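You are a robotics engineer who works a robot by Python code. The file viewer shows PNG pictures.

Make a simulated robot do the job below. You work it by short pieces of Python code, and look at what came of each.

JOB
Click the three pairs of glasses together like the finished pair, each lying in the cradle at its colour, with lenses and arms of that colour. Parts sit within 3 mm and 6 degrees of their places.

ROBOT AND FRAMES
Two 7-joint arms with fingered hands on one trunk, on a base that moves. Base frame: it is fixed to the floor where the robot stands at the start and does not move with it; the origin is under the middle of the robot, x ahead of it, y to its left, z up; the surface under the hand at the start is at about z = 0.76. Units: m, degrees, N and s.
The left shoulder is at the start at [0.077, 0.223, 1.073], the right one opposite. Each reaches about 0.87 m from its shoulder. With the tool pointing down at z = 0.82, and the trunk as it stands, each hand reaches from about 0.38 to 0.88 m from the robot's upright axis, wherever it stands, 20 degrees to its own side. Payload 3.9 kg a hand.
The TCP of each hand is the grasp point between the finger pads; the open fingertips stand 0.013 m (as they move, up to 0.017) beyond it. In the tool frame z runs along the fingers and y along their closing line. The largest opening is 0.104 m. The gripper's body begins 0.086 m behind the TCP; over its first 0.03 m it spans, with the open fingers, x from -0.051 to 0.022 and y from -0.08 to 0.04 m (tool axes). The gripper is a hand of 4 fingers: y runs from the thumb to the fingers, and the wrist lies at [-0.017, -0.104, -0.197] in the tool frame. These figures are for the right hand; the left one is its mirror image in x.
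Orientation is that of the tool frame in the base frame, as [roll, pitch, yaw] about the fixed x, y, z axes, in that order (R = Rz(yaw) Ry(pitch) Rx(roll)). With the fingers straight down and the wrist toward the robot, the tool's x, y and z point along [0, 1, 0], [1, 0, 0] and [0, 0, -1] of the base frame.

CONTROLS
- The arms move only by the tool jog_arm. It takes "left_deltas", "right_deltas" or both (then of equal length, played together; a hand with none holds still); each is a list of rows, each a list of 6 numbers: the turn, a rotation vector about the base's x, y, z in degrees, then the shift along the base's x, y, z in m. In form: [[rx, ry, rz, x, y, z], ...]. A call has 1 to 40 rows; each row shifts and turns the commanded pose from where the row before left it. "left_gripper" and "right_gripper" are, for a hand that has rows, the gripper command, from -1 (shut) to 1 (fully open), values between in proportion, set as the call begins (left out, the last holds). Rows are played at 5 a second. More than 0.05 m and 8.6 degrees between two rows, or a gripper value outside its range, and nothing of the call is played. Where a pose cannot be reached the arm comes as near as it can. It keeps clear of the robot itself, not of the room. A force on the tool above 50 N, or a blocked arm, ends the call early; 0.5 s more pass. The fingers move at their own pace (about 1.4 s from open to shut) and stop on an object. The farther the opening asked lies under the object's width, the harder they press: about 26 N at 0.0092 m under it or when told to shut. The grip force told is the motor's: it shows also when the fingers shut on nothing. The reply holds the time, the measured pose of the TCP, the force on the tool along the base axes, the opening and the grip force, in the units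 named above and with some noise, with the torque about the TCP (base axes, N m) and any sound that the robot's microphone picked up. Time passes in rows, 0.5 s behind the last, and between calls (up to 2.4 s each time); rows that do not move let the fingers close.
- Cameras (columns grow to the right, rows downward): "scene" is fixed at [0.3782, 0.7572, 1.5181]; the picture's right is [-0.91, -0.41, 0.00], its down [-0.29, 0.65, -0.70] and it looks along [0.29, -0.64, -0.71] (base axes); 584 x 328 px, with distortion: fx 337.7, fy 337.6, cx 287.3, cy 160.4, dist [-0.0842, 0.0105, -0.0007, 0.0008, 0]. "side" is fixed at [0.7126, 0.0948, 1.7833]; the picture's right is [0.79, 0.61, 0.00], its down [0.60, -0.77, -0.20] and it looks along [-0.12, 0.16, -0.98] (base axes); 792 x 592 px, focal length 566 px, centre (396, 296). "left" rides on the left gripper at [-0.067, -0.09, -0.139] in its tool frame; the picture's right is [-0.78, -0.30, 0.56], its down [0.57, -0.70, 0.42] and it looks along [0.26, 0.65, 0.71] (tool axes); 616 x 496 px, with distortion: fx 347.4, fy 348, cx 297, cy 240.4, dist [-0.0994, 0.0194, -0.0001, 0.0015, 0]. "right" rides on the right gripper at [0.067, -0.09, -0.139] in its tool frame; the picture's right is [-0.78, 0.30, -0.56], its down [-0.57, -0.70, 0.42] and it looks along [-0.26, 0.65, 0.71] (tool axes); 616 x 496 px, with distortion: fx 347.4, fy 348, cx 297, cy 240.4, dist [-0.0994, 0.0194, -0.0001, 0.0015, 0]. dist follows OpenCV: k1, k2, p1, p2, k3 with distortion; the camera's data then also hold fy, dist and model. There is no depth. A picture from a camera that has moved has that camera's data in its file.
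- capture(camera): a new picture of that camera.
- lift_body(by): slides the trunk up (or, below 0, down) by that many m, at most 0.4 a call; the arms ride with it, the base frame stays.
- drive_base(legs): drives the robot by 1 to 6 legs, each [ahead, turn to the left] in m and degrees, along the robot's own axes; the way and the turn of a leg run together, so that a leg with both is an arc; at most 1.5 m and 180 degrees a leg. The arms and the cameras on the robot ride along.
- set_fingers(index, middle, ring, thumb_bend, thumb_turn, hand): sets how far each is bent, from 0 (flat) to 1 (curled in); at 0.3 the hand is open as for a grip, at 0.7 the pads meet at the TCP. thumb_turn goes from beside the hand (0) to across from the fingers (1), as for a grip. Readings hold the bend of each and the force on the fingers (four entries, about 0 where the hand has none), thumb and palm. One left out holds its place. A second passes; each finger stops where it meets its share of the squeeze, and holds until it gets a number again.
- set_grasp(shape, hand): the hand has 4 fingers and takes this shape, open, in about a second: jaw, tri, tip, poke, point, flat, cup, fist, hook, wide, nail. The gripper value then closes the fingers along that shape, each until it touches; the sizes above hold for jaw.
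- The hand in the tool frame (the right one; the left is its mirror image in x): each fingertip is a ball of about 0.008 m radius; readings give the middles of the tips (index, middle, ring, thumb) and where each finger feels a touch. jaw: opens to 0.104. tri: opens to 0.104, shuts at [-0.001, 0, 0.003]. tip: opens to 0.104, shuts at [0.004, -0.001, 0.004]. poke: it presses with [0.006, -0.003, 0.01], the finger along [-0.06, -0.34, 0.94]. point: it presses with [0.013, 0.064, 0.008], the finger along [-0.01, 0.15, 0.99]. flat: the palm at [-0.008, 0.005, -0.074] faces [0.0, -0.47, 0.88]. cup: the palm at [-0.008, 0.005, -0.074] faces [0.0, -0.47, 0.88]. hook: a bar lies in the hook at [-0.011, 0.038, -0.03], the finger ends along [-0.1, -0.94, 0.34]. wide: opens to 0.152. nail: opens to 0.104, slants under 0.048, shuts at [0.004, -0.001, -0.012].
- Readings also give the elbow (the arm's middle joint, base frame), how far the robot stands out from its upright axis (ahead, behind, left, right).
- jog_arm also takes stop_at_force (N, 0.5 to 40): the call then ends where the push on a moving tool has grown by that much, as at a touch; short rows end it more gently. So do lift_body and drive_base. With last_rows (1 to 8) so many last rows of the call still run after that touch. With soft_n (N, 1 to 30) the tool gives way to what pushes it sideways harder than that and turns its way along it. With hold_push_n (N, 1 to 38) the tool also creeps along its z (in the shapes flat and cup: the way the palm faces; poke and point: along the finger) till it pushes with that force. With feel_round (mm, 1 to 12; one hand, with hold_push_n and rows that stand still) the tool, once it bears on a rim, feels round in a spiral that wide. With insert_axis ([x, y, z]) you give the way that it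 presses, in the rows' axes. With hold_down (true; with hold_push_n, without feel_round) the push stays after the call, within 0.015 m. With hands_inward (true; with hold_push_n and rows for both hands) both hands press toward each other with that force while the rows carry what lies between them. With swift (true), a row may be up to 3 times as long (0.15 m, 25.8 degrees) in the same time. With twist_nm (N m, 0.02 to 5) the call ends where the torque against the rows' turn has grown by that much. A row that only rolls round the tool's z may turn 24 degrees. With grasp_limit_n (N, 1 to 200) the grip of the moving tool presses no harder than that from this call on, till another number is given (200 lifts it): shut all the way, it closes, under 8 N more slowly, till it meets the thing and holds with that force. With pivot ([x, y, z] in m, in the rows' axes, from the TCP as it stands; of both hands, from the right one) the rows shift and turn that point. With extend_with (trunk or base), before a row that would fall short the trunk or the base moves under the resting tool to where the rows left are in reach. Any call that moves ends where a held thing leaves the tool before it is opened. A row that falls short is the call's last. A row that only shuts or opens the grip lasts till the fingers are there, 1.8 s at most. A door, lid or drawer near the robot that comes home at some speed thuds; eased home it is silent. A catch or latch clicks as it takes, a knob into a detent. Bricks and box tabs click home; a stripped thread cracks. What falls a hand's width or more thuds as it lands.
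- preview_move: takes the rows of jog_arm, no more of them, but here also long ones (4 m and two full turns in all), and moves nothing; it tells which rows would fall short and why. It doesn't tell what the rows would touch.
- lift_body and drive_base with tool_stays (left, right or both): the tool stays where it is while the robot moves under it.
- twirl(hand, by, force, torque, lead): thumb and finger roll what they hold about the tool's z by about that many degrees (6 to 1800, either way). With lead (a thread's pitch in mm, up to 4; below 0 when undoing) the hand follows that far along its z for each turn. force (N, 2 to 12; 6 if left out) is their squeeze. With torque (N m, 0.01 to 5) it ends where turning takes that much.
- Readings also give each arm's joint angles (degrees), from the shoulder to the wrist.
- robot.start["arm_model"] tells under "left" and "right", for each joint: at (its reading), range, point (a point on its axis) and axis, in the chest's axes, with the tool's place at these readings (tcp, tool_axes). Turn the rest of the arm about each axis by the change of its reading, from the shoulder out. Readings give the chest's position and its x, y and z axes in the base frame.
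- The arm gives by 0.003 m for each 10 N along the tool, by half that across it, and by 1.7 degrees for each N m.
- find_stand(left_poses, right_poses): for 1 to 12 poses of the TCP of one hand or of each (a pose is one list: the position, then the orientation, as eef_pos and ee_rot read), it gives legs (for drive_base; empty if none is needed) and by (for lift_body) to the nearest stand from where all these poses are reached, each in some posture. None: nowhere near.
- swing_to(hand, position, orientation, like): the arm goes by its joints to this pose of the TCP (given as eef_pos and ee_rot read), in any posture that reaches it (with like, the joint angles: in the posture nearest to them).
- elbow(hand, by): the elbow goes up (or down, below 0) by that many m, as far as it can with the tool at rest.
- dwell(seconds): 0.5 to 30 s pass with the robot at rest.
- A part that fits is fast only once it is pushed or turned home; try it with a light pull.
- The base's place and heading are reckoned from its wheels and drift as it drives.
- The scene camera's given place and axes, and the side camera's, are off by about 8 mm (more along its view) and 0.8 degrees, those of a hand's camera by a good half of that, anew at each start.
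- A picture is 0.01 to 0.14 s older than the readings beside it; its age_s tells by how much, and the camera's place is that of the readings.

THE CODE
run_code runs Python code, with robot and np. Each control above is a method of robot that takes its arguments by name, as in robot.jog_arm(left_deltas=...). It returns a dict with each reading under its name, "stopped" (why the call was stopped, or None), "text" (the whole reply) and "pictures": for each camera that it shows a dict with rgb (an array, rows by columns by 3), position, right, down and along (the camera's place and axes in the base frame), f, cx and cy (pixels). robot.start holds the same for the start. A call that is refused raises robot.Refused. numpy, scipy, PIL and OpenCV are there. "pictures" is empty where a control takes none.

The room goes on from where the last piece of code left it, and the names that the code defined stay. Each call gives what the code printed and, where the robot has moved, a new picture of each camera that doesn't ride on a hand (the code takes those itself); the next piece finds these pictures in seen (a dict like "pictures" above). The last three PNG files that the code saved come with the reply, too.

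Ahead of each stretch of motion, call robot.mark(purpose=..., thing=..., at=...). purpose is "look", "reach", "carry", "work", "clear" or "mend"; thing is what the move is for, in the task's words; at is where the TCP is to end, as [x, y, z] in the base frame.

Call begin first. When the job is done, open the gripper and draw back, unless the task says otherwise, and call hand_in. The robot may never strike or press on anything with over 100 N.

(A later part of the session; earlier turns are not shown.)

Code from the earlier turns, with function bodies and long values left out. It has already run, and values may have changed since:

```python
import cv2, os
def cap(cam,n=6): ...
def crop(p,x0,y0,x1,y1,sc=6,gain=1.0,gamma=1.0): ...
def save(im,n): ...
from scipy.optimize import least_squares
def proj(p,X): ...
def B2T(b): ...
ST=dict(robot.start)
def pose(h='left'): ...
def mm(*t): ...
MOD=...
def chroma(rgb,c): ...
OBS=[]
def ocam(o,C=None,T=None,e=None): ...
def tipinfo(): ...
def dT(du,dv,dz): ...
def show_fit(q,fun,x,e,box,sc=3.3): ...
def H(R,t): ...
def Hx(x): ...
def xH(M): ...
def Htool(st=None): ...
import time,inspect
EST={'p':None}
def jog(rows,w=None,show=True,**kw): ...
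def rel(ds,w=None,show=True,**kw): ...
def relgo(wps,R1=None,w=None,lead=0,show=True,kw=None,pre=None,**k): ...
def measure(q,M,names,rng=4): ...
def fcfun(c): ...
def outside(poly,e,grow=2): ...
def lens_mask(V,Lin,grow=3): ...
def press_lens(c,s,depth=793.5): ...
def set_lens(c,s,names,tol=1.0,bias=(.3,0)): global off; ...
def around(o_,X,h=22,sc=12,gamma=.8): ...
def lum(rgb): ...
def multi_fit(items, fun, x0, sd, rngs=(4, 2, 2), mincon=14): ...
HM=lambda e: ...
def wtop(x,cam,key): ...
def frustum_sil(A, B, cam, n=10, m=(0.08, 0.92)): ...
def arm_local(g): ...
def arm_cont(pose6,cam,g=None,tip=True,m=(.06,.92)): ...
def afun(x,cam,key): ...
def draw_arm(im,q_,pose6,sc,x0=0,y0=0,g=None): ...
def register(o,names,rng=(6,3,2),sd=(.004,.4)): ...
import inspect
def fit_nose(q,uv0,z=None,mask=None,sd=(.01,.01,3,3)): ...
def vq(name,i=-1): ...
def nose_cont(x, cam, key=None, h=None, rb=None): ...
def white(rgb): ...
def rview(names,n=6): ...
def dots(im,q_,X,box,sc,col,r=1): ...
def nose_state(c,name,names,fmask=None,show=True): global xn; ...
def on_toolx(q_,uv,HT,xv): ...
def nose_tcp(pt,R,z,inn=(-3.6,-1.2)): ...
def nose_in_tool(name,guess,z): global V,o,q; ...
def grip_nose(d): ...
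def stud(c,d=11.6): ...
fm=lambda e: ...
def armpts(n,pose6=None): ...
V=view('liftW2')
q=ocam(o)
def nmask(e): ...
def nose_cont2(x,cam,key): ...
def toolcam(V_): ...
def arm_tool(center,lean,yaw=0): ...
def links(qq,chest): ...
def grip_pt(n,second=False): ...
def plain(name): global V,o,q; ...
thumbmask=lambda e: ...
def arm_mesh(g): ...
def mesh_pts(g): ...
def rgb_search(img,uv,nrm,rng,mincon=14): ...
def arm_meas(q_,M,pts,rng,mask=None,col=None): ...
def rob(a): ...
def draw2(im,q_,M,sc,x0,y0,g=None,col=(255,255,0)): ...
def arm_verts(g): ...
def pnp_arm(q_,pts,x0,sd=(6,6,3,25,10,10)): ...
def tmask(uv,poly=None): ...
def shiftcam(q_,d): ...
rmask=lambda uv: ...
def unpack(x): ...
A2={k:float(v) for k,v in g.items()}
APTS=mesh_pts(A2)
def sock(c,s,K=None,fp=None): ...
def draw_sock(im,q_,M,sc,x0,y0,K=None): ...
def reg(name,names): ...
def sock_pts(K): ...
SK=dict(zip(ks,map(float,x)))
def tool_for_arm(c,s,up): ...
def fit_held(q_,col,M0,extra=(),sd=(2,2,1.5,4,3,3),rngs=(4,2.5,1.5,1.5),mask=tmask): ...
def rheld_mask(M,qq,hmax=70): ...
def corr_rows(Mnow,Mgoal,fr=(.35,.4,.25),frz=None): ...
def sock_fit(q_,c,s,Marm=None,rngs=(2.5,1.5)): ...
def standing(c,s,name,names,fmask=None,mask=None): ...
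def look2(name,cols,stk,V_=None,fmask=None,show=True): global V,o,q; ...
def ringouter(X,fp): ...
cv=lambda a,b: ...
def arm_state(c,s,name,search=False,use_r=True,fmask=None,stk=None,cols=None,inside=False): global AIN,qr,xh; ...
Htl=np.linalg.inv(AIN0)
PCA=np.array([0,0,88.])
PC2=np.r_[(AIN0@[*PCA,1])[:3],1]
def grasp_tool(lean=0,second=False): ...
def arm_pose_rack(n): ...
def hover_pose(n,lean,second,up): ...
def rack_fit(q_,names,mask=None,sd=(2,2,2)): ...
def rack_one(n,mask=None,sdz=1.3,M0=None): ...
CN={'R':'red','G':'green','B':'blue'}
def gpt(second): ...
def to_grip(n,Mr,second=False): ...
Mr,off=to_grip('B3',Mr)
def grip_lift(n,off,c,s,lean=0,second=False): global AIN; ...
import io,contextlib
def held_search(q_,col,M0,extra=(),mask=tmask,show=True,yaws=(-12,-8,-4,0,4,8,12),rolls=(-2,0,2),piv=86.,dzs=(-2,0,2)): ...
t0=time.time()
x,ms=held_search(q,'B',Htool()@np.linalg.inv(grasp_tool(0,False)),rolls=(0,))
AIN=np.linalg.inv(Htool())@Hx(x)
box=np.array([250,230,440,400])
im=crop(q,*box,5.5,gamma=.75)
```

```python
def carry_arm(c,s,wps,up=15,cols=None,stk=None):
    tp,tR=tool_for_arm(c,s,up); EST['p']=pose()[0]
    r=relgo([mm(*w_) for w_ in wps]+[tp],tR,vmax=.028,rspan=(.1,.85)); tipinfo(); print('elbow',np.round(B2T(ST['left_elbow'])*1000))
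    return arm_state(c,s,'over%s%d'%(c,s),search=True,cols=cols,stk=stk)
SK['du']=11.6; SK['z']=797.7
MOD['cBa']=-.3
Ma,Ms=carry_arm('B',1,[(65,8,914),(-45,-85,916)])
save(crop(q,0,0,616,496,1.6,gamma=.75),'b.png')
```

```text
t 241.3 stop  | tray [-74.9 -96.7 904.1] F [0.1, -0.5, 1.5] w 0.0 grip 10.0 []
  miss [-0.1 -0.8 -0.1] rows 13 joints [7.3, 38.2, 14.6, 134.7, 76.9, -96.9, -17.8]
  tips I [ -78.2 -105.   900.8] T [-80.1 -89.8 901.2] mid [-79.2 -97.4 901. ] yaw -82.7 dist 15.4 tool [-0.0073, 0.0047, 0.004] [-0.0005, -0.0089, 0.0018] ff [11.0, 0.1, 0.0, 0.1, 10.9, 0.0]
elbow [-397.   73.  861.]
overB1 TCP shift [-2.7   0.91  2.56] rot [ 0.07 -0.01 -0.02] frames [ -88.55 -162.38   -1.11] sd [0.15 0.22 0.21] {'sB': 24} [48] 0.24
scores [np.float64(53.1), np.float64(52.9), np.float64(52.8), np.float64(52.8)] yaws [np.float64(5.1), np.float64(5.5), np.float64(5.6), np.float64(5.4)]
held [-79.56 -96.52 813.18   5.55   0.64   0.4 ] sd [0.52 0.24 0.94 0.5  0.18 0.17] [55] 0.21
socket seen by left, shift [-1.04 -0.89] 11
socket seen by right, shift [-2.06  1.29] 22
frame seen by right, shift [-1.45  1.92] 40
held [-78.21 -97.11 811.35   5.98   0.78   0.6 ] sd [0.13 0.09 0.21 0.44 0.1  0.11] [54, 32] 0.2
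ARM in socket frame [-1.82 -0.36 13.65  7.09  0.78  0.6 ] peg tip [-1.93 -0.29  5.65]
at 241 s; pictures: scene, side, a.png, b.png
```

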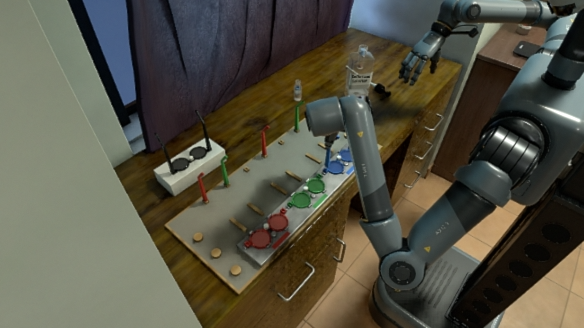

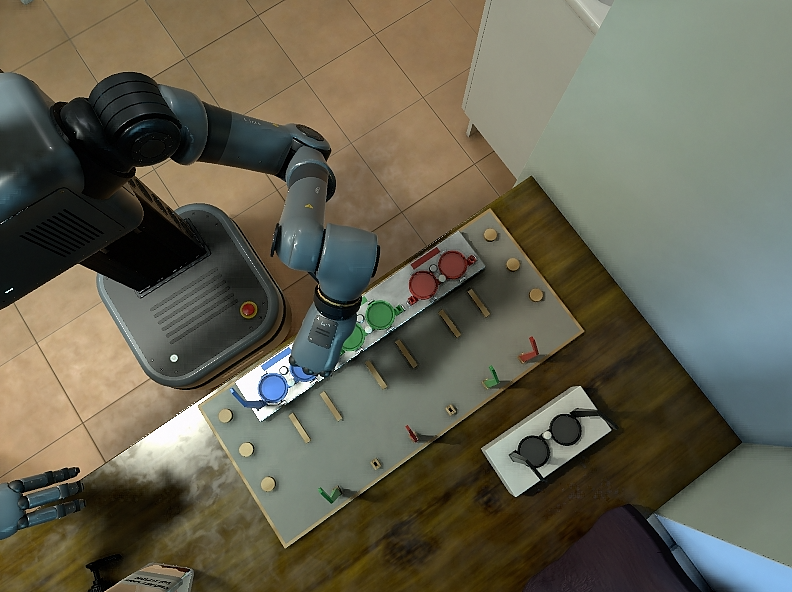

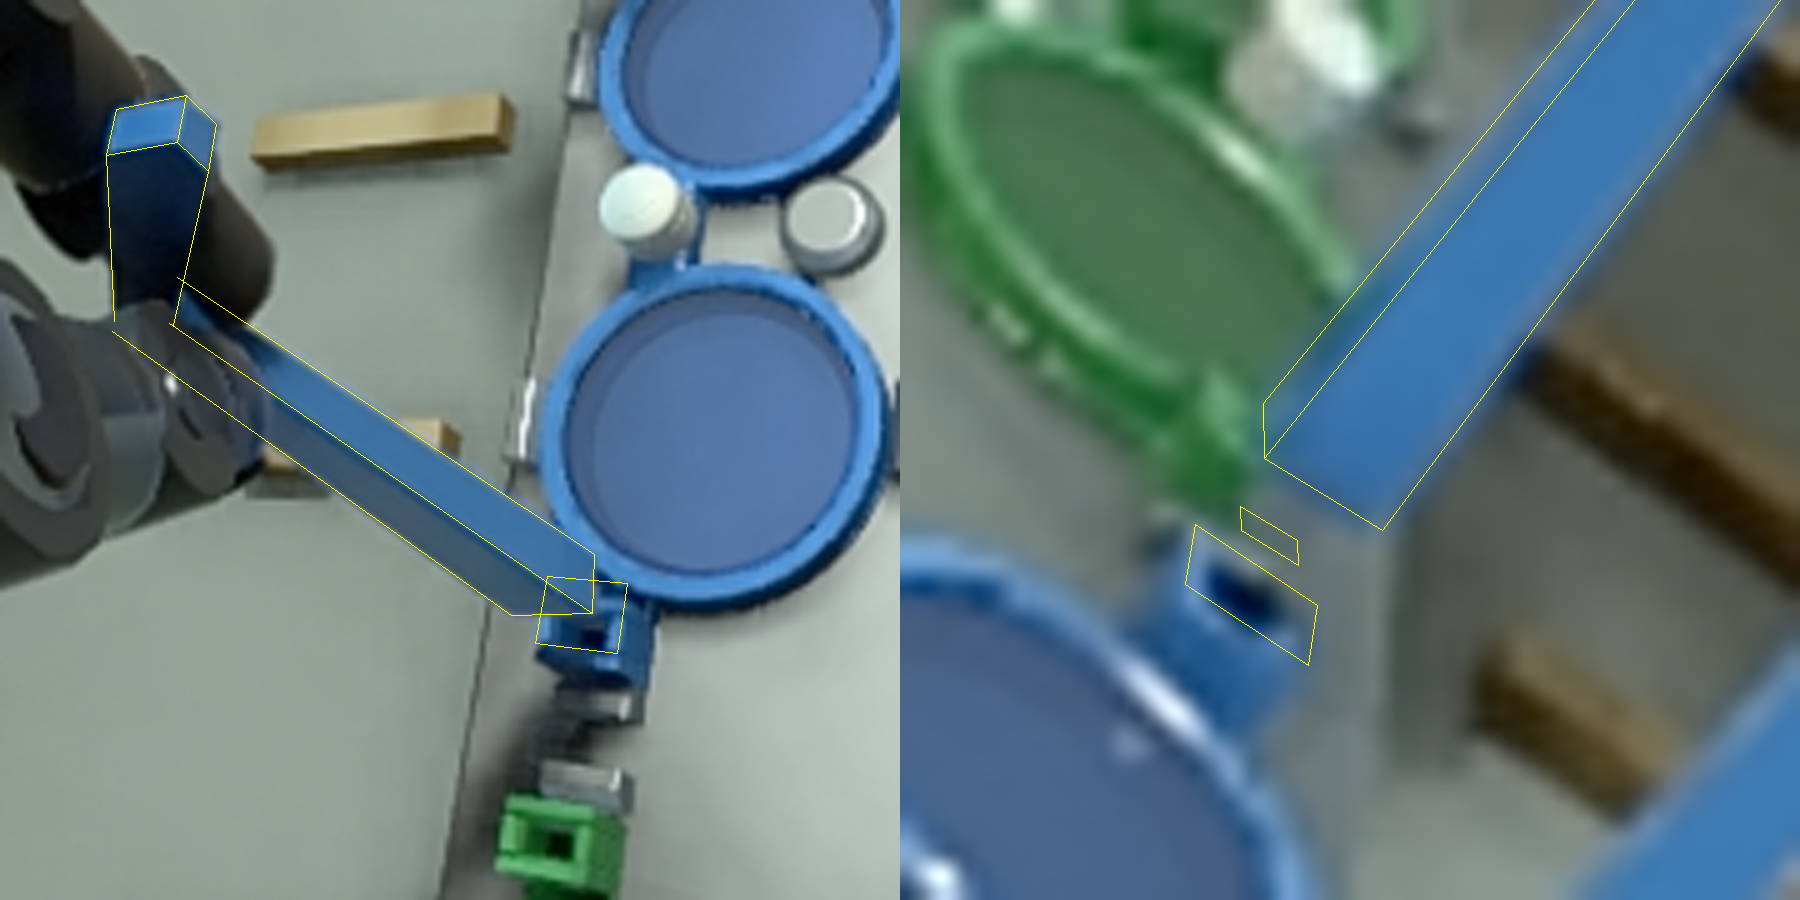

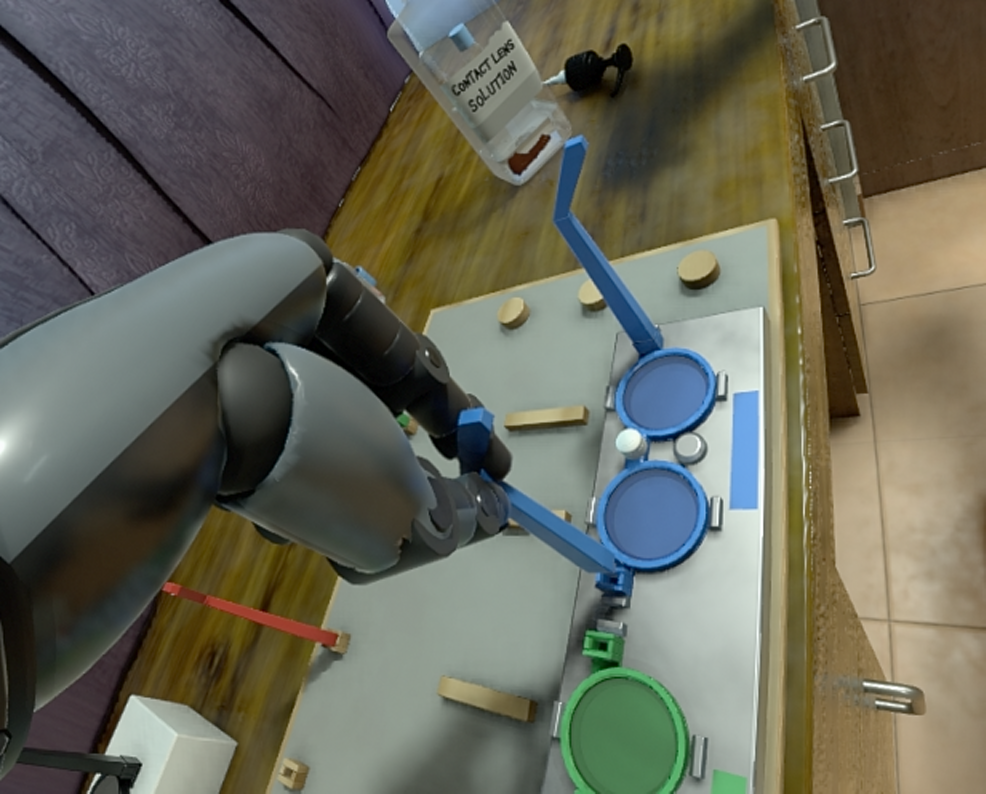

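```python
Ma,Ms=arm_state('B',1,'overB1b',cols=['B','G'],stk=['sB','sG'])
x_,ms_=fit_held(q,'B',sock('B',-1),sd=(1,1,.5,4,3,3),rngs=(4,2.5,1.5),mask=None); print('blue right arm in its socket',np.round(xH(np.linalg.inv(sock('B',-1))@Hx(x_)),2))
rows,d=corr_rows(Ma,Ms@H(np.eye(3),[0,0,10]))
robot.mark(purpose='carry',thing='blue arm',at=(pose()[0]+dT(d[0],d[1],d[2]-6)).tolist())
r=jog(rows); tipinfo()
Ma,Ms=arm_state('B',1,'overB1c',cols=['B','G'],stk=['sB','sG'])
```

```text
overB1b TCP shift [-2.5   0.28  1.63] rot [ 0.14 -0.04  0.02] frames [ -88.71 -162.56   -1.12  -88.76    0.57    1.14] sd [0.15 0.21 0.19 0.37 0.19 0.54] {'sB': 24, 'sG': 5} [48, 20] 0.2
scores [np.float64(53.1), np.float64(52.8), np.float64(52.8), np.float64(52.7)] yaws [np.float64(5.5), np.float64(5.8), np.float64(5.6), np.float64(5.8)]
held [-79.21 -97.24 811.92   5.62   0.68   0.42] sd [0.52 0.24 0.95 0.5  0.18 0.17] [56] 0.23
socket seen by left, shift [-0.98  1.47] 13
socket seen by right, shift [-1.92  1.41] 22
frame seen by right, shift [-1.27  2.08] 40
held [-78.49 -97.53 811.61   5.54   0.51   0.4 ] sd [0.13 0.09 0.21 0.44 0.1  0.11] [54, 32] 0.18
ARM in socket frame [-1.95 -2.26 13.91  6.66  0.51  0.4 ] peg tip [-2.03 -2.21  5.91]
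held [ -78.18 -228.44  797.69   -0.07    0.32    1.36] sd [0.26 0.38 0.4  0.69 0.1  0.23] [65] 0.11
blue right arm in its socket [ 0.22  0.8  -0.01  1.05  0.32  1.36]
corr [ 1.3   2.76 -3.92] [-0.38 -0.52 -6.66]
t 242.2 stop  | tray [-73.9 -94.2 902. ] F [-0.2, 0.6, -0.7] w 0.0 grip 10.0 []
  tips I [ -78.1 -102.1  898.7] T [-78.3 -86.7 899. ] mid [-78.2 -94.4 898.9] yaw -89.6 dist 15.4 tool [-0.0073, 0.0047, 0.004] [-0.0005, -0.0089, 0.0018] ff [10.9, 0.0, 0.0, 0.1, 10.9, 0.0]
overB1c TCP shift [-0.88  0.61  1.17] rot [ 0.01 -0.17  0.06] frames [ -88.7  -162.83   -1.29  -88.45    0.43    1.27] sd [0.15 0.22 0.18 0.35 0.2  0.54] {'sB': 24, 'sG': 7} [47, 21] 0.29
scores [np.float64(54.8), np.float64(54.6), np.float64(54.6), np.float64(54.1)] yaws [np.float64(-0.8), np.float64(-0.8), np.float64(-0.7), np.float64(-1.1)]
held [-75.93 -94.99 809.55  -0.9    0.18  -0.13] sd [0.46 0.28 0.89 0.5  0.17 0.17] [59] 0.25
socket seen by left, shift [0.95 0.31] 15
socket seen by right, shift [-1.99  1.56] 19
frame seen by right, shift [-1.34  2.25] 40
held [-73.98 -96.16 807.42  -0.51   0.17   0.02] sd [0.14 0.12 0.28 0.44 0.13 0.14] [57, 39] 0.28
ARM in socket frame [0.96 0.29 9.72 0.78 0.17 0.02] peg tip [0.93 0.29 1.72]
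at 242 s; pictures: scene, side, a.png
```

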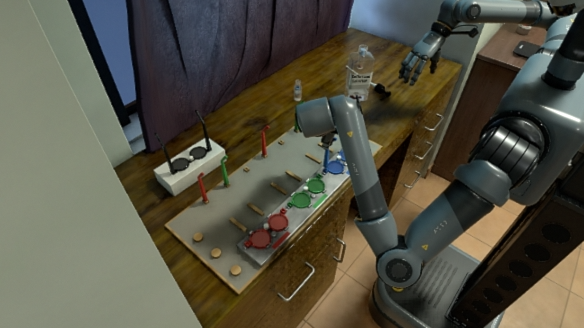

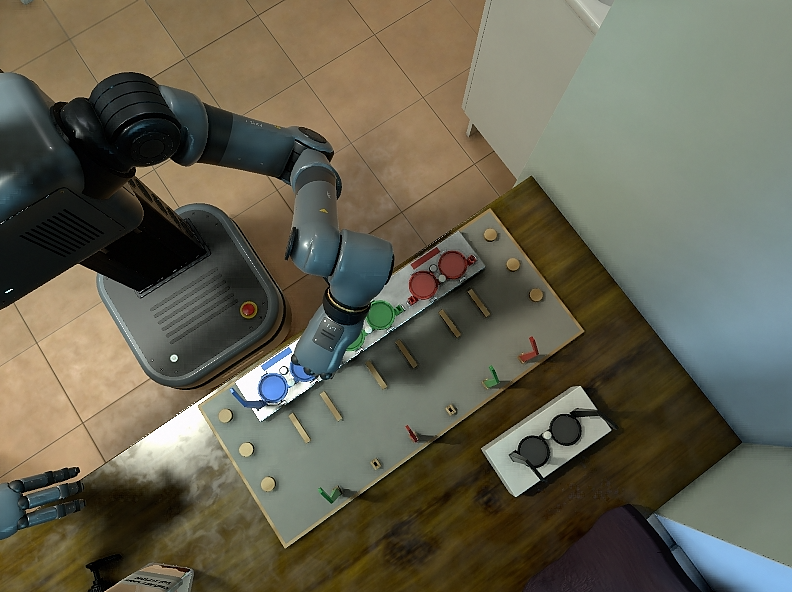

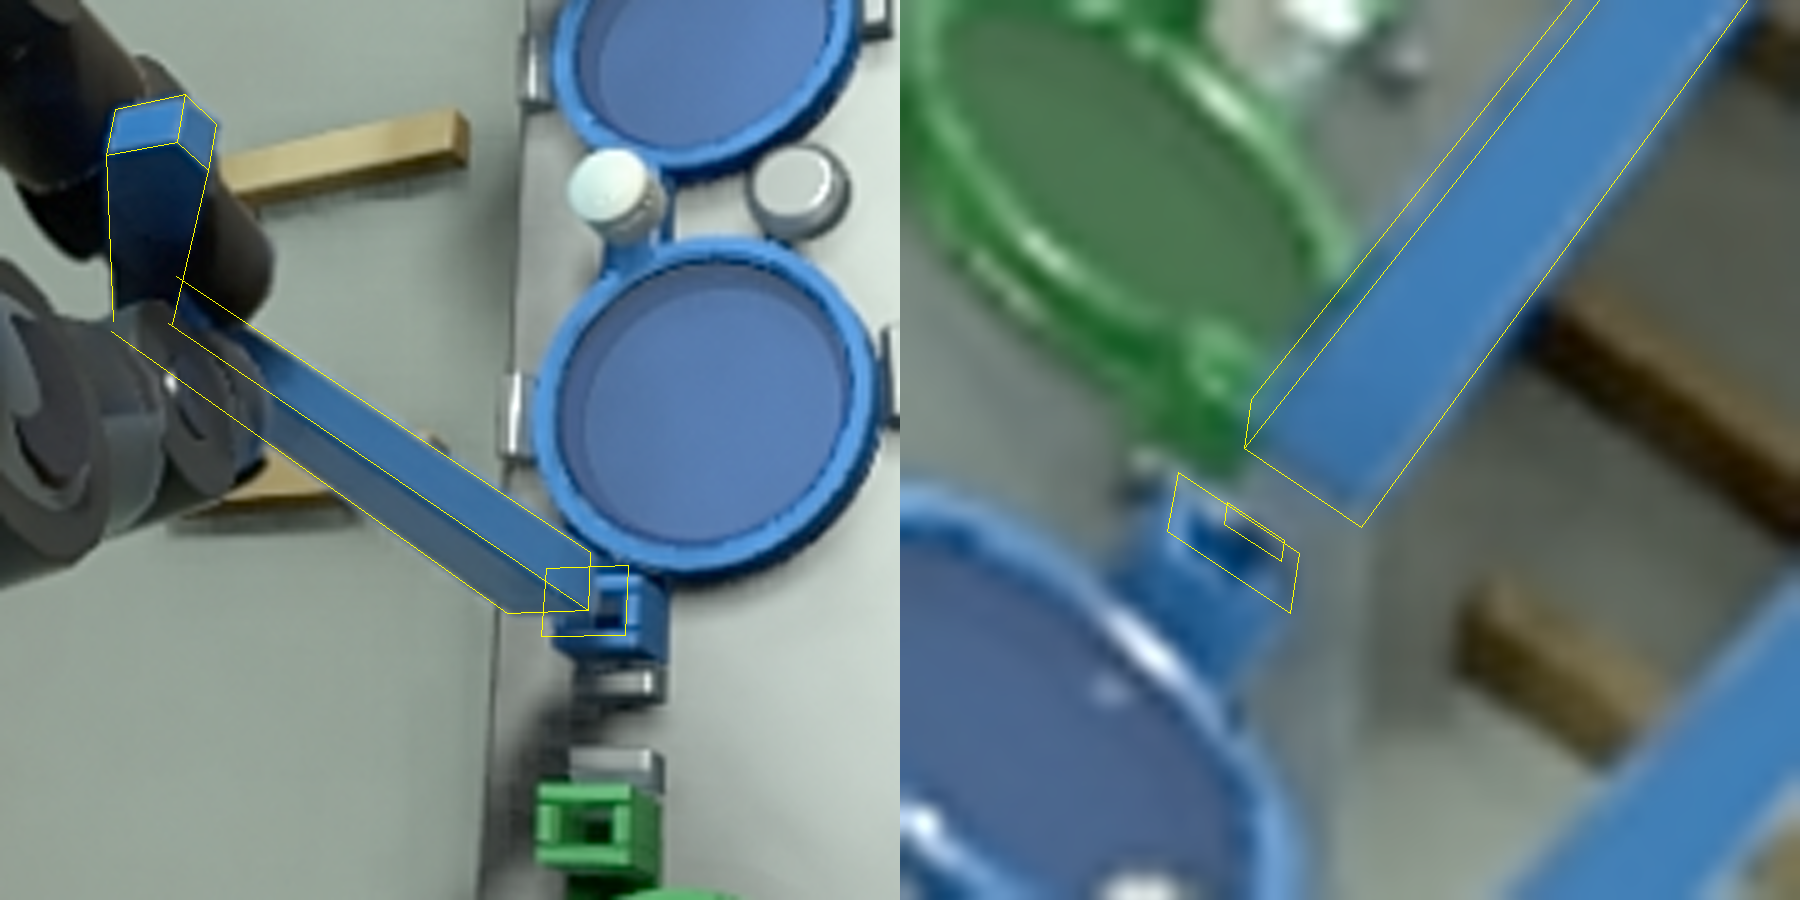

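```python
def sock_pts2(K):
    P1=sock_pts(dict(K,h=10.5)); sq=np.array([[1,1],[-1,1],[-1,-1],[1,-1]])*.5; B=np.c_[sq*[K['a'],K['b']],np.full(4,785.9+.3-K['z'])]
    N=[np.array(n,float) for n in([0,1,0],[-1,0,0],[0,-1,0],[1,0,0])]; X=[P1[0]];Tn=[P1[1]];N1=[P1[2]];N2=[P1[3]]
    for i in (1,):
        a,b=B[i],B[(i+1)%4]; t=np.linspace(.15,.85,5)[:,None]; X.append(a+t*(b-a)); Tn.append(np.tile((b-a)/np.linalg.norm(b-a),(5,1))); N1.append(np.tile(N[i],(5,1))); N2.append(np.tile([0,0,-1.],(5,1)))
    return np.vstack(X),np.vstack(Tn),np.vstack(N1),np.vstack(N2),None
def sock_fit(q_,c,s,Marm=None,rngs=(1.6,1.2)):
    pts=sock_pts2(SK); mk_=None; out=[]
    if Marm is not None:
        vv=np.array([[sx*6.3,sy*4.2,z_] for sx in(-1,1) for sy in(-1,1) for z_ in(0,60)]+[[sx*3,sy*1.8,-8] for sx in(-1,1) for sy in(-1,1)])
        hull=cv2.convexHull(proj(q_,vv@Marm[:3,:3].T+Marm[:3,3]).astype(np.float32)); mk_=lambda uv:np.array([cv2.pointPolygonTest(hull,(float(a),float(b)),True)<-1.2 for a,b in uv])
    for xs in [(a,b) for a in(-2.4,-1.2,0,1.2) for b in(-1.2,0,1.2)]:
        x=np.array(xs,float)
        for rng in rngs:
            M=H(np.eye(3),[*x,0])@sock(c,s); e,nr,ok=arm_meas(q_,M,pts,rng,mk_,c)
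            def f(x):
                M=H(np.eye(3),[*x,0])@sock(c,s); return np.r_[rob(((proj(q_,pts[0][ok]@M[:3,:3].T+M[:3,3])-e[ok])*nr[ok]).sum(1)/.4),x/1.5]
            s_=least_squares(f,x); x=s_.x
        out.append((np.exp(-.5*s_.fun[:-2]**2).sum()-.3*(x@x),x,int(ok.sum())))
    out.sort(key=lambda t:-t[0]); return out[0][1],out[0][2]
ims=[]
for c,s_,Mm in (('B',1,Hx([-75.93,-94.99,809.55,-.9,.18,-.13])),('G',-1,None)):
    dl,n=sock_fit(q,c,s_,Mm); print(c,s_,np.round(dl,2),n,np.round(sock(c,s_)[:2,3]+dl,2))
    M=H(np.eye(3),[*dl,0])@sock(c,s_); a=proj(q,M[:3,3])[0].astype(int); box=np.array([a[0]-22,a[1]-20,a[0]+22,a[1]+20]); im=crop(q,*box,14,gamma=.7); draw_sock(im,q,M,14,*box[:2]); draw_sock(im,q,M@H(np.eye(3),[0,0,-1]),14,*box[:2],dict(a=7,b=4.5)); dots(im,q,sock_pts2(SK)[0]@M[:3,:3].T+M[:3,3],box,14,(255,0,255),1); ims.append(im)
save(np.hstack(ims),'a.png')
```

```text
B 1 [-1.02  1.76] 26 [-76.63 -94.88]
G -1 [-0.55 -0.17] 26 [-75.93 -65.93]
at 242 s; pictures: a.png
```

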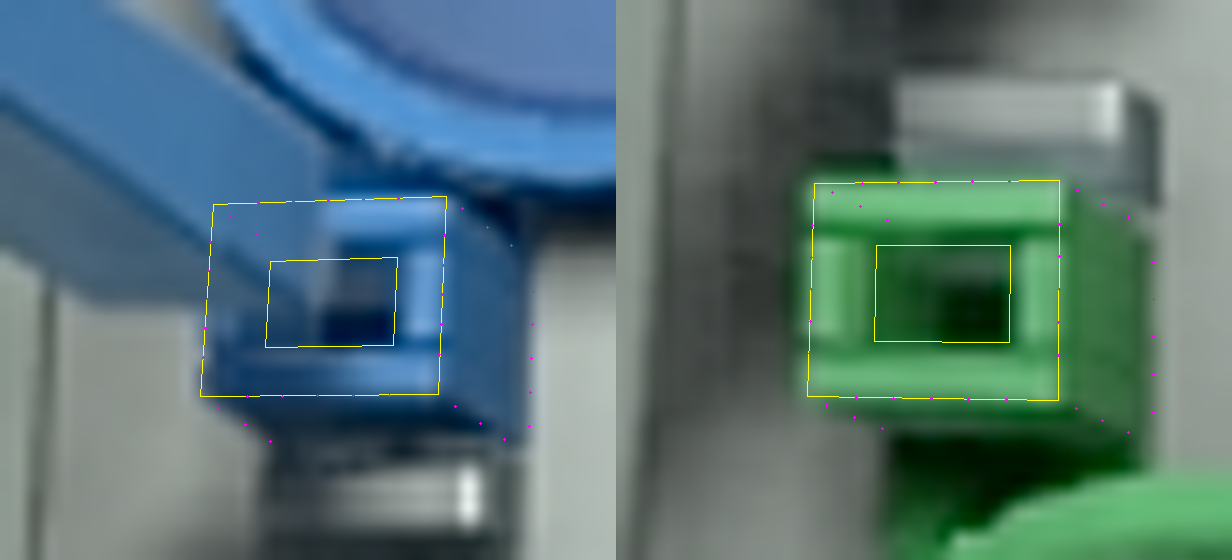

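```python
src=inspect.getsource(arm_state).replace("dl=dl*(.7 if n>=8 else 0)","dl=dl*(.9 if n>=8 else 0)").replace("dl-((dr+df)/2 if n>=8 else df)","dl-(dr if n>=12 else df+dl)")
exec(src); ARMSRC=src
Ma,Ms=arm_state('B',1,'overB1d',cols=['B','G'],stk=['sB','sG'])
```

```text
overB1d TCP shift [-0.91  0.64  1.28] rot [ 0.02 -0.17  0.07] frames [ -88.65 -162.92   -1.33  -88.4     0.42    1.29] sd [0.15 0.22 0.18 0.35 0.21 0.54] {'sB': 24, 'sG': 7} [47, 21] 0.33
scores [np.float64(54.9), np.float64(54.7), np.float64(54.7), np.float64(54.6)] yaws [np.float64(-0.6), np.float64(-0.5), np.float64(-0.9), np.float64(-0.8)]
held [-75.86 -95.01 809.46  -0.74   0.22  -0.12] sd [0.46 0.28 0.9  0.5  0.17 0.17] [60] 0.26
socket seen by left, shift [-1.09  1.86] 26
socket seen by right, shift [-1.74  2.32] 28
frame seen by right, shift [-1.39  2.31] 40
held [-75.44 -95.26 808.57  -0.67   0.36   0.04] sd [0.11 0.09 0.19 0.44 0.09 0.11] [60, 39] 0.26
ARM in socket frame [ 1.06 -0.16 10.87  0.66  0.36  0.04] peg tip [ 1.01 -0.16  2.87]
at 242 s; pictures: a.png
```

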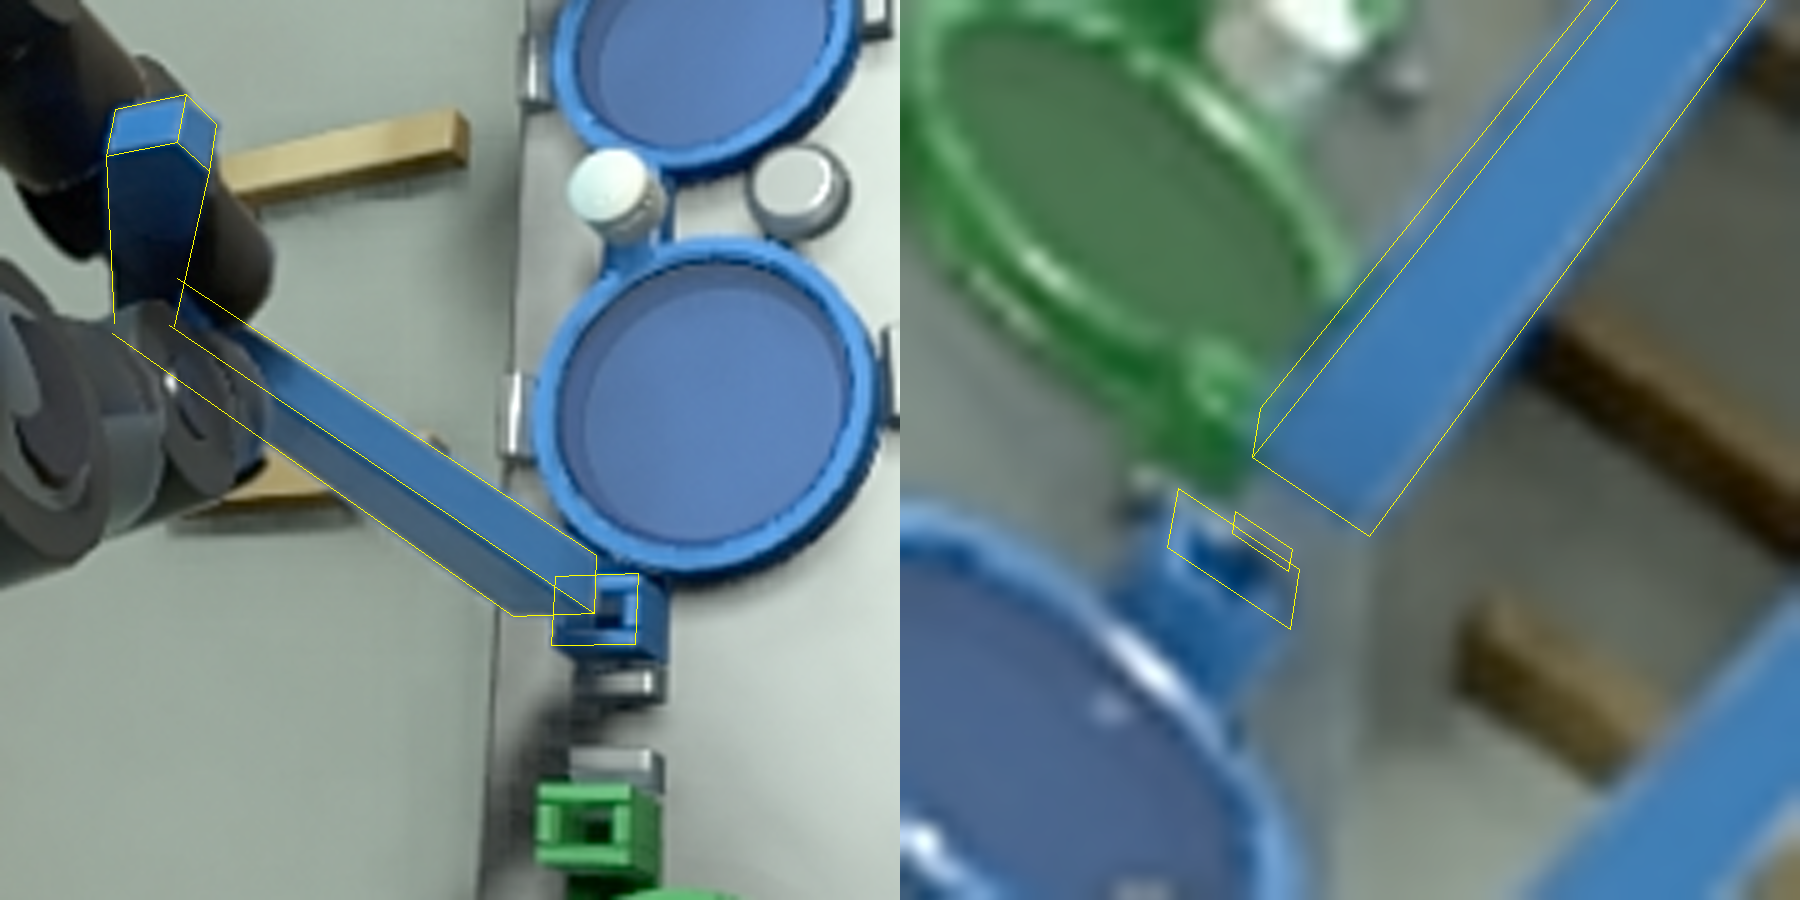

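```python
def frame6(c):
    def fun(x,cam,key=None):
        M=Hx([x[0],x[1],785.9+x[2],x[3],x[4],x[5]])@H(np.eye(3),[0,0,-785.9]); cl=(np.linalg.inv(M)@[*cam,1])[:3]
        X,Tn,N,sg=fcfun(c)([0,0,0],cl); k=ringouter(X,[0,0,0]); X,Tn,N,sg=X[k],Tn[k],N[k],sg[k]
        return X@M[:3,:3].T+M[:3,3],Tn@M[:3,:3].T,N@M[:3,:3].T,sg
    return fun
keep={k:MOD[k] for k in ('cBu','cBv','cBa')}
qL2=dict(look2('chk',['G'],['sB','sG'],V)); 
qr,o2=rview(['sB','sG','sR','cG','cR'])
Sd=cap('side',8); qs=dict(ocam(OBS[0])); qs['rgb']=Sd['rgb']
for items in ([(qL2,chroma(qL2['rgb'],'B'),lambda e:e[:,0]>330,0)],[(qr,chroma(qr['rgb'],'B'),None,0)],[(qL2,chroma(qL2['rgb'],'B'),lambda e:e[:,0]>330,0),(qr,chroma(qr['rgb'],'B'),None,0)]):
    x,s_,es,m=multi_fit(items,frame6('B'),[keep['cBu'],keep['cBv'],0,keep['cBa'],0,0],(2,2,2,2,3,3),rngs=(3,2,2)); print(np.round(x,2),np.round(s_,2),[len(e) for e in es],round(m,2))
box=np.array([262,55,345,150]); im=show_fit(qr,frame6('B'),x,es[1],box,10); save(im,'a.png')
save(show_fit(qL2,frame6('B'),x,es[0],np.array([350,195,480,400]),5),'b.png')
```

```text
chk TCP shift [-0.48  0.16  0.34] rot [-0.08 -0.06  0.04] frames [-88.61   0.29   1.2 ] sd [0.35 0.18 0.54] {'sB': 24, 'sG': 7} [21] 0.12
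[ -88.85 -162.67    0.16   -0.47    4.98    0.86] [0.28 0.38 0.68 0.23 0.54 0.36] [50] 0.32
[ -90.16 -162.49    0.97   -0.91    0.83    0.09] [0.42 1.6  0.97 0.31 0.66 0.25] [40] 0.11
[ -89.09 -162.47    0.54   -0.63    4.16    0.88] [0.09 0.11 0.13 0.15 0.38 0.18] [49, 42] 0.31
at 242 s; pictures: a.png, b.png
```

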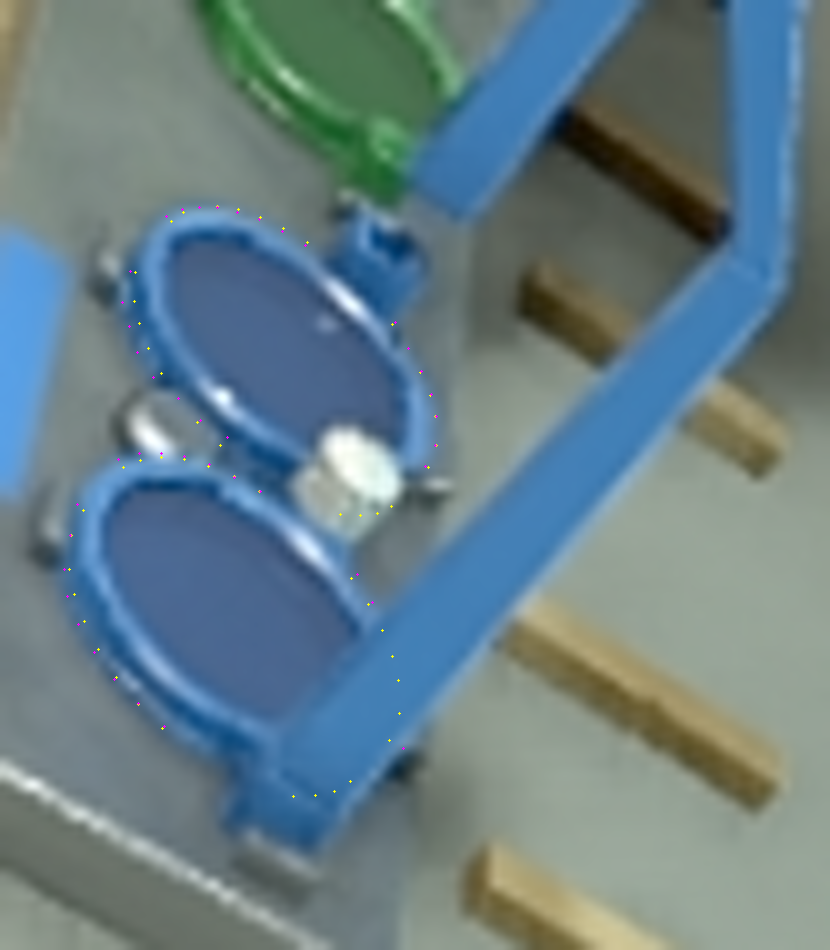

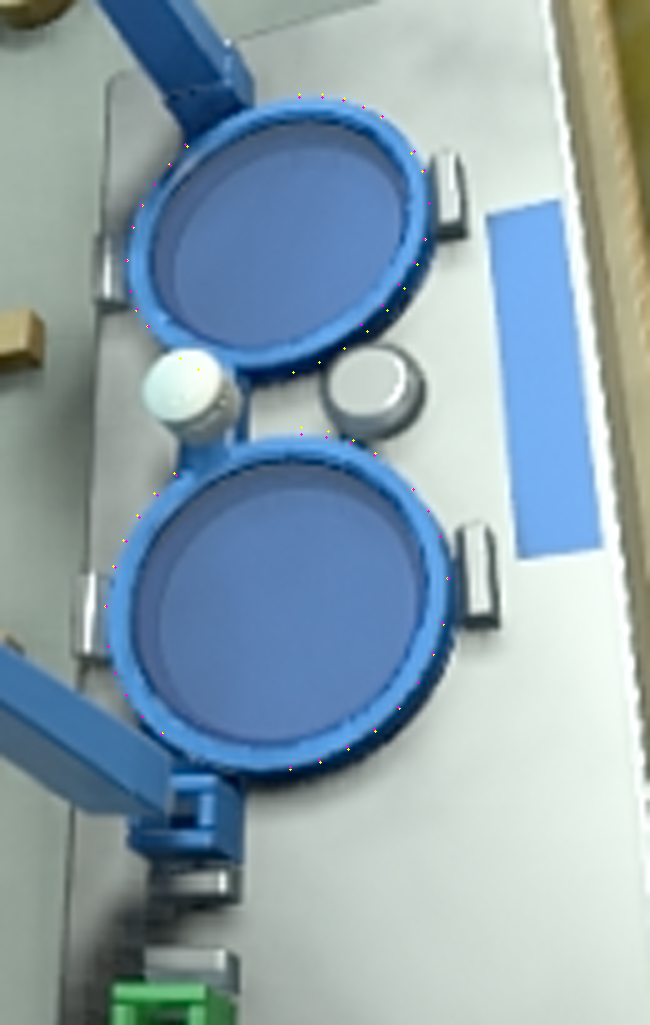

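```python
MOD['cBu'],MOD['cBv'],MOD['cBa']=-89.3,-162.3,-.9
def half_in(c,s,D,name,**kw):
    tip=(D@[0,0,-8,1])[:3]; dz=-(tip[2]+4.3)
    robot.mark(purpose='work',thing=CN[c]+' arm',at=(pose()[0]+dT(-tip[0],-tip[1],-tip[2]-8)).tolist())
    n=int(np.ceil((-dz-.8)/2.)); r=rel([(-tip[0],-tip[1],-.8)]+[(0,0,(dz+.8)/n)]*n,stop_at_force=2); tipinfo()
    Ma,Ms=arm_state(c,s,name,**kw); return r,np.linalg.inv(sock(c,s))@Ma
def press_arm(c,s,D,name,**kw):
    yaw=xH(D)[3]; yaw=yaw if abs(yaw)>1 else 0
    r=jog([[0,0,-yaw]+dT(0,0,-1.2).tolist()]+[[0,0,0]+dT(0,0,-1.3).tolist()]*7,stop_at_force=5); tipinfo()
    Ma,Ms=arm_state(c,s,name,inside=True,**kw); return r
r,D=half_in('B',1,np.linalg.inv(Ms)@Ma,'inB1',cols=['B','G'],stk=['sB','sG'])
print(np.round(xH(D),2))
if not r['stopped'] and abs(xH(D)[3])<3 and xH(D)[2]<6 and np.abs(xH(D)[4:]).max()<2:
    r=press_arm('B',1,D,'inB1b',cols=['B','G'],stk=['sB','sG'])
```

```text
t 243.7 stop  | tray [-75.2 -92.  893.6] F [-0.5, 0.6, -0.6] w 0.0 grip 10.0 []
  tips I [ -79.4 -100.   890.4] T [-79.5 -84.6 890.6] mid [-79.5 -92.3 890.5] yaw -89.5 dist 15.4 tool [-0.0073, 0.0047, 0.004] [-0.0005, -0.0089, 0.0018] ff [11.0, 0.0, 0.1, 0.1, 10.8, 0.0]
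inB1 TCP shift [-1.6  -0.52  0.84] rot [ 0.02 -0.01  0.03] frames [ -89.48 -161.62   -0.91  -88.86    0.39    1.1 ] sd [0.14 0.2  0.17 0.35 0.17 0.54] {'sB': 24, 'sG': 7} [42, 19] 0.14
scores [np.float64(53.7), np.float64(52.3), np.float64(52.3), np.float64(52.2)] yaws [np.float64(-0.5), np.float64(-0.7), np.float64(-0.5), np.float64(-0.6)]
held [-76.72 -94.89 800.31  -0.55  -0.54  -0.66] sd [0.47 0.29 0.92 0.5  0.16 0.17] [57] 0.25
socket seen by left, shift [-0.04  0.41] 21
socket seen by right, shift [-1.03 -0.76] 18
frame seen by right, shift [-0.55  1.28] 40
held [-76.61 -94.95 799.92  -0.68  -0.46  -0.55] sd [0.11 0.09 0.24 0.44 0.09 0.12] [57, 37] 0.22
ARM in socket frame [ 0.25  0.03  2.22  0.22 -0.46 -0.55] peg tip [ 0.32 -0.04 -5.78]
[ 0.22  0.4   2.22  0.22 -0.46 -0.55]
t 245.8 stop stopped in row 8 (left hand): the force on the tool changed by as much | tray [-76.3 -92.6 888.6] F [0.3, -0.1, 2.4] w 0.0 grip 10.7 ['heard: snap']
  tips I [ -80.5 -100.5  885.4] T [-80.6 -85.2 885.6] mid [-80.6 -92.8 885.5] yaw -89.5 dist 15.4 tool [-0.0073, 0.0047, 0.004] [-0.0005, -0.0089, 0.0018] ff [11.4, 0.1, 0.0, 0.1, 11.3, 0.1]
inB1b TCP shift [-0.27 -0.59  0.91] rot [-0.03 -0.05  0.06] frames [ -89.34 -161.66   -0.65  -88.85    0.33    1.1 ] sd [0.14 0.2  0.17 0.35 0.17 0.54] {'sB': 24, 'sG': 7} [42, 20] 0.11
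scores [np.float64(52.1), np.float64(51.1), np.float64(51.1), np.float64(50.9)] yaws [np.float64(-0.4), np.float64(-0.5), np.float64(-0.5), np.float64(-0.2)]
held [-77.63 -94.61 797.62  -0.49  -0.59  -0.6 ] sd [0.47 0.28 0.9  0.51 0.16 0.17] [56] 0.28
held [-77.62 -94.61 797.66  -0.51  -0.6   -0.61] sd [0.28 0.17 0.44 0.47 0.11 0.13] [56] 0.29
ARM in socket frame [-0.64  0.72 -0.04  0.13 -0.6  -0.61] peg tip [-0.55  0.63 -8.04]
at 246 s; pictures: scene, side, a.png
```

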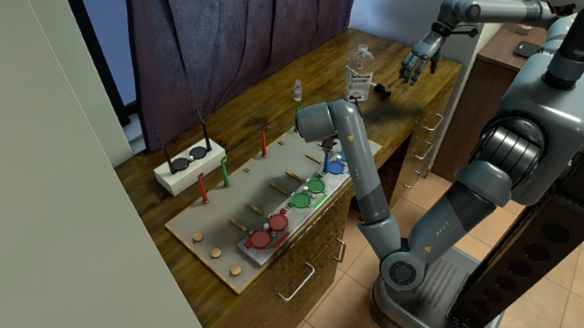

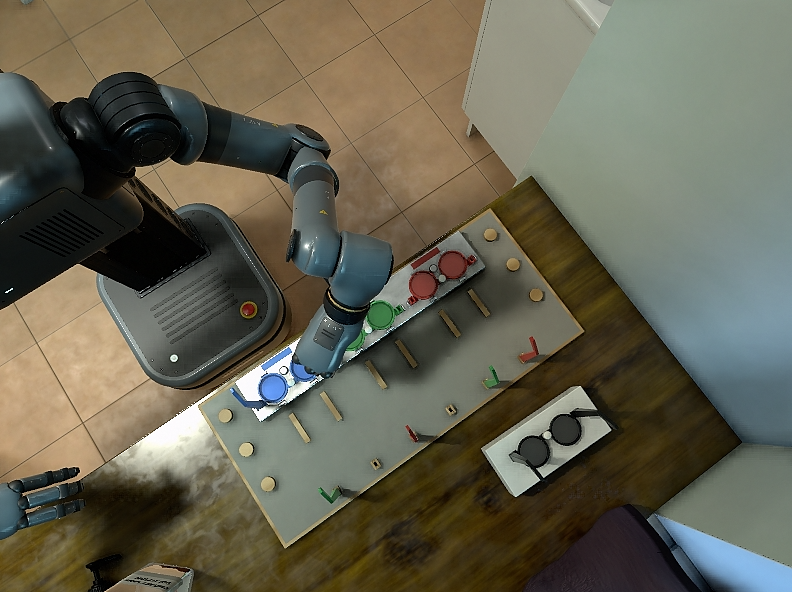

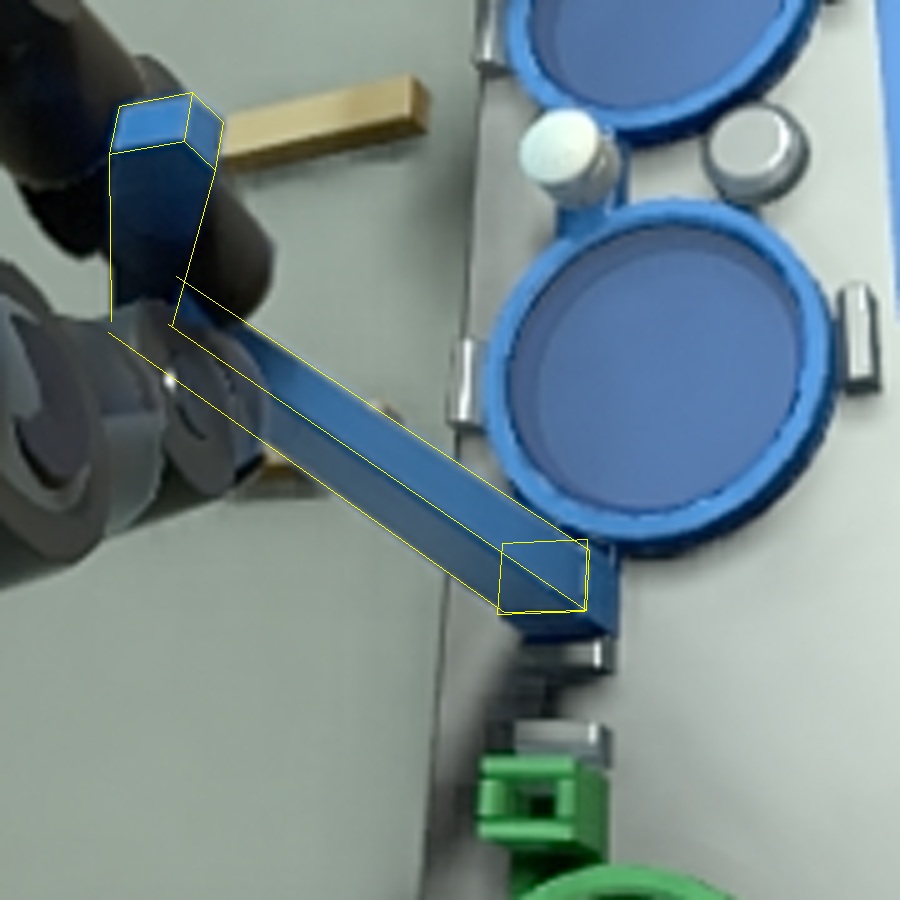

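```python
AIN1=AIN.copy(); print(np.round(xH(AIN1),2))
def hand_pts(op=0.):
    C=[((-7.2,5+op,4.3,8.5),(-8,15.8+.85*op,-8.6,9.5)),((-8,15.8+.85*op,-8.6,9.5),(-9,30.5+.55*op,-26.5,10.5)),((-9,30.5+.55*op,-26.5,10.5),(-12,28,-72,12)),
       ((0,-8.7-.75*op,2,8.5),(0,-18.7-.6*op,-17,10)),((0,-18.7-.6*op,-17,10),(0,-29-.4*op,-39,13)),((0,-29,-39,13),(0,-35,-75,20)),((12,32,-78,11),(12,30,-38,10.5)),((12,30,-38,10.5),(12,8,-28,9.5)),((32,28,-45,10.5),(32,6,-35,9.5))]
    t=np.linspace(0,1,12)[:,None]; return np.vstack([np.array(a)+t*(np.array(b)-np.array(a)) for a,b in C])
def arm_cloud(M):
    X=np.vstack([a+np.linspace(0,1,40)[:,None]*(b-a) for a,b,*_ in arm_mesh(A2)]); return X@M[:3,:3].T+M[:3,3]
def clear(Ht,Ms_,op=0):
    P_=hand_pts(op); X=P_[:,:3]@Ht[:3,:3].T+Ht[:3,3]; d=np.linalg.norm(X[:,None]-np.vstack([arm_cloud(M) for M in Ms_])[None],axis=2).min(1)-P_[:,3]; return round(d.min(),1)
def grasp_tool(lean=0,second=False,along=16.):
    gp=gpt(second,along)[:3]
    return H(np.eye(3),gp)@Hx([0,0,0,0,-lean,0])@H(np.eye(3),-PCA)@Hx([0,0,0,0,.4,0])@Htl
def gpt(second,along=None):
    along=ALONG if along is None else along
    return np.array([-.55-along*.625,0,95.25+along*.78,1]) if second else np.array([0,0,87.,1])
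NB=Hx([-77.6,-94.6,797.7,0,0,0]); MG=Hx([-76.2,-66,797.7,1.1,0,0])
for along in (12,16,22,26):
    print(along,[(lean,[clear(MG@H(np.eye(3),[0,0,up])@grasp_tool(lean,True,along),[NB],op) for up,op in((0,0),(0,6),(10,0))]) for lean in (0,-12,-20)])
```

```text
[  -0.76  -11.64   91.12   27.22   -2.51 -173.45]
12 [(0, [np.float64(5.7), np.float64(3.6), np.float64(9.4)]), (-12, [np.float64(6.6), np.float64(4.0), np.float64(10.0)]), (-20, [np.float64(7.0), np.float64(4.1), np.float64(10.2)])]
16 [(0, [np.float64(5.6), np.float64(3.5), np.float64(9.3)]), (-12, [np.float64(6.5), np.float64(3.9), np.float64(9.9)]), (-20, [np.float64(6.9), np.float64(4.0), np.float64(10.1)])]
22 [(0, [np.float64(5.5), np.float64(3.3), np.float64(9.1)]), (-12, [np.float64(6.4), np.float64(3.8), np.float64(9.7)]), (-20, [np.float64(6.8), np.float64(3.9), np.float64(10.0)])]
26 [(0, [np.float64(5.4), np.float64(3.2), np.float64(9.3)]), (-12, [np.float64(6.3), np.float64(3.7), np.float64(9.7)]), (-20, [np.float64(6.7), np.float64(3.8), np.float64(9.9)])]
at 246 s; pictures: none, as the robot has not moved
```

```python
ALONG=18.
def grasp_tool(lean=0,second=False):
    return H(np.eye(3),gpt(second)[:3])@Hx([0,0,0,0,-lean,0])@H(np.eye(3),-PCA)@Hx([0,0,0,0,.4,0])@Htl
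tp,tR=hover_pose('G6',-8,True,26); print(B2T(tp)*1000)
robot.mark(purpose='clear',thing='blue arm',at=(pose()[0]+dT(20,0,15)).tolist())
r=rel([(0,0,0),(0,0,1),(5,0,4),(14,0,10)],w=.02)
robot.mark(purpose='reach',thing='green arm',at=tp.tolist())
r=relgo([mm(20,-140,930),tp+dT(-6,3,20),tp],tR,vmax=.035,blend=.03)
print('elbow',B2T(ST['left_elbow'])*1000)
plain('overG6'); Mr=rack_one('G6')
Rq=cap('right',6); save(crop(Rq,250,0,450,170,5,gamma=.7),'c.png')
```

```text
[ 111.6956 -198.9731  918.7001]
t 247.9 stop  | tray [-56.1 -92.  904.1] F [0.2, -0.3, 0.2] w 0.0178 grip 0.1 []
t 250.2 stop  | tray [ 112.8 -197.3  918.3] F [-0.7, -0.3, -0.5] w 0.0178 grip 0.0 []
  miss [ 1.1  1.7 -0.4] rows 9 joints [49.7, 32.5, -12.8, 85.1, 73.0, -92.1, -20.0]
elbow [-213.2169   -1.7144  950.8   ]
G6 [ 119.37 -198.51  778.57    0.93    0.25    0.44] shift [ 0.05  1.45 -0.09] score 49.1 59 0.15
at 250 s; pictures: scene, side, a.png, c.png
```

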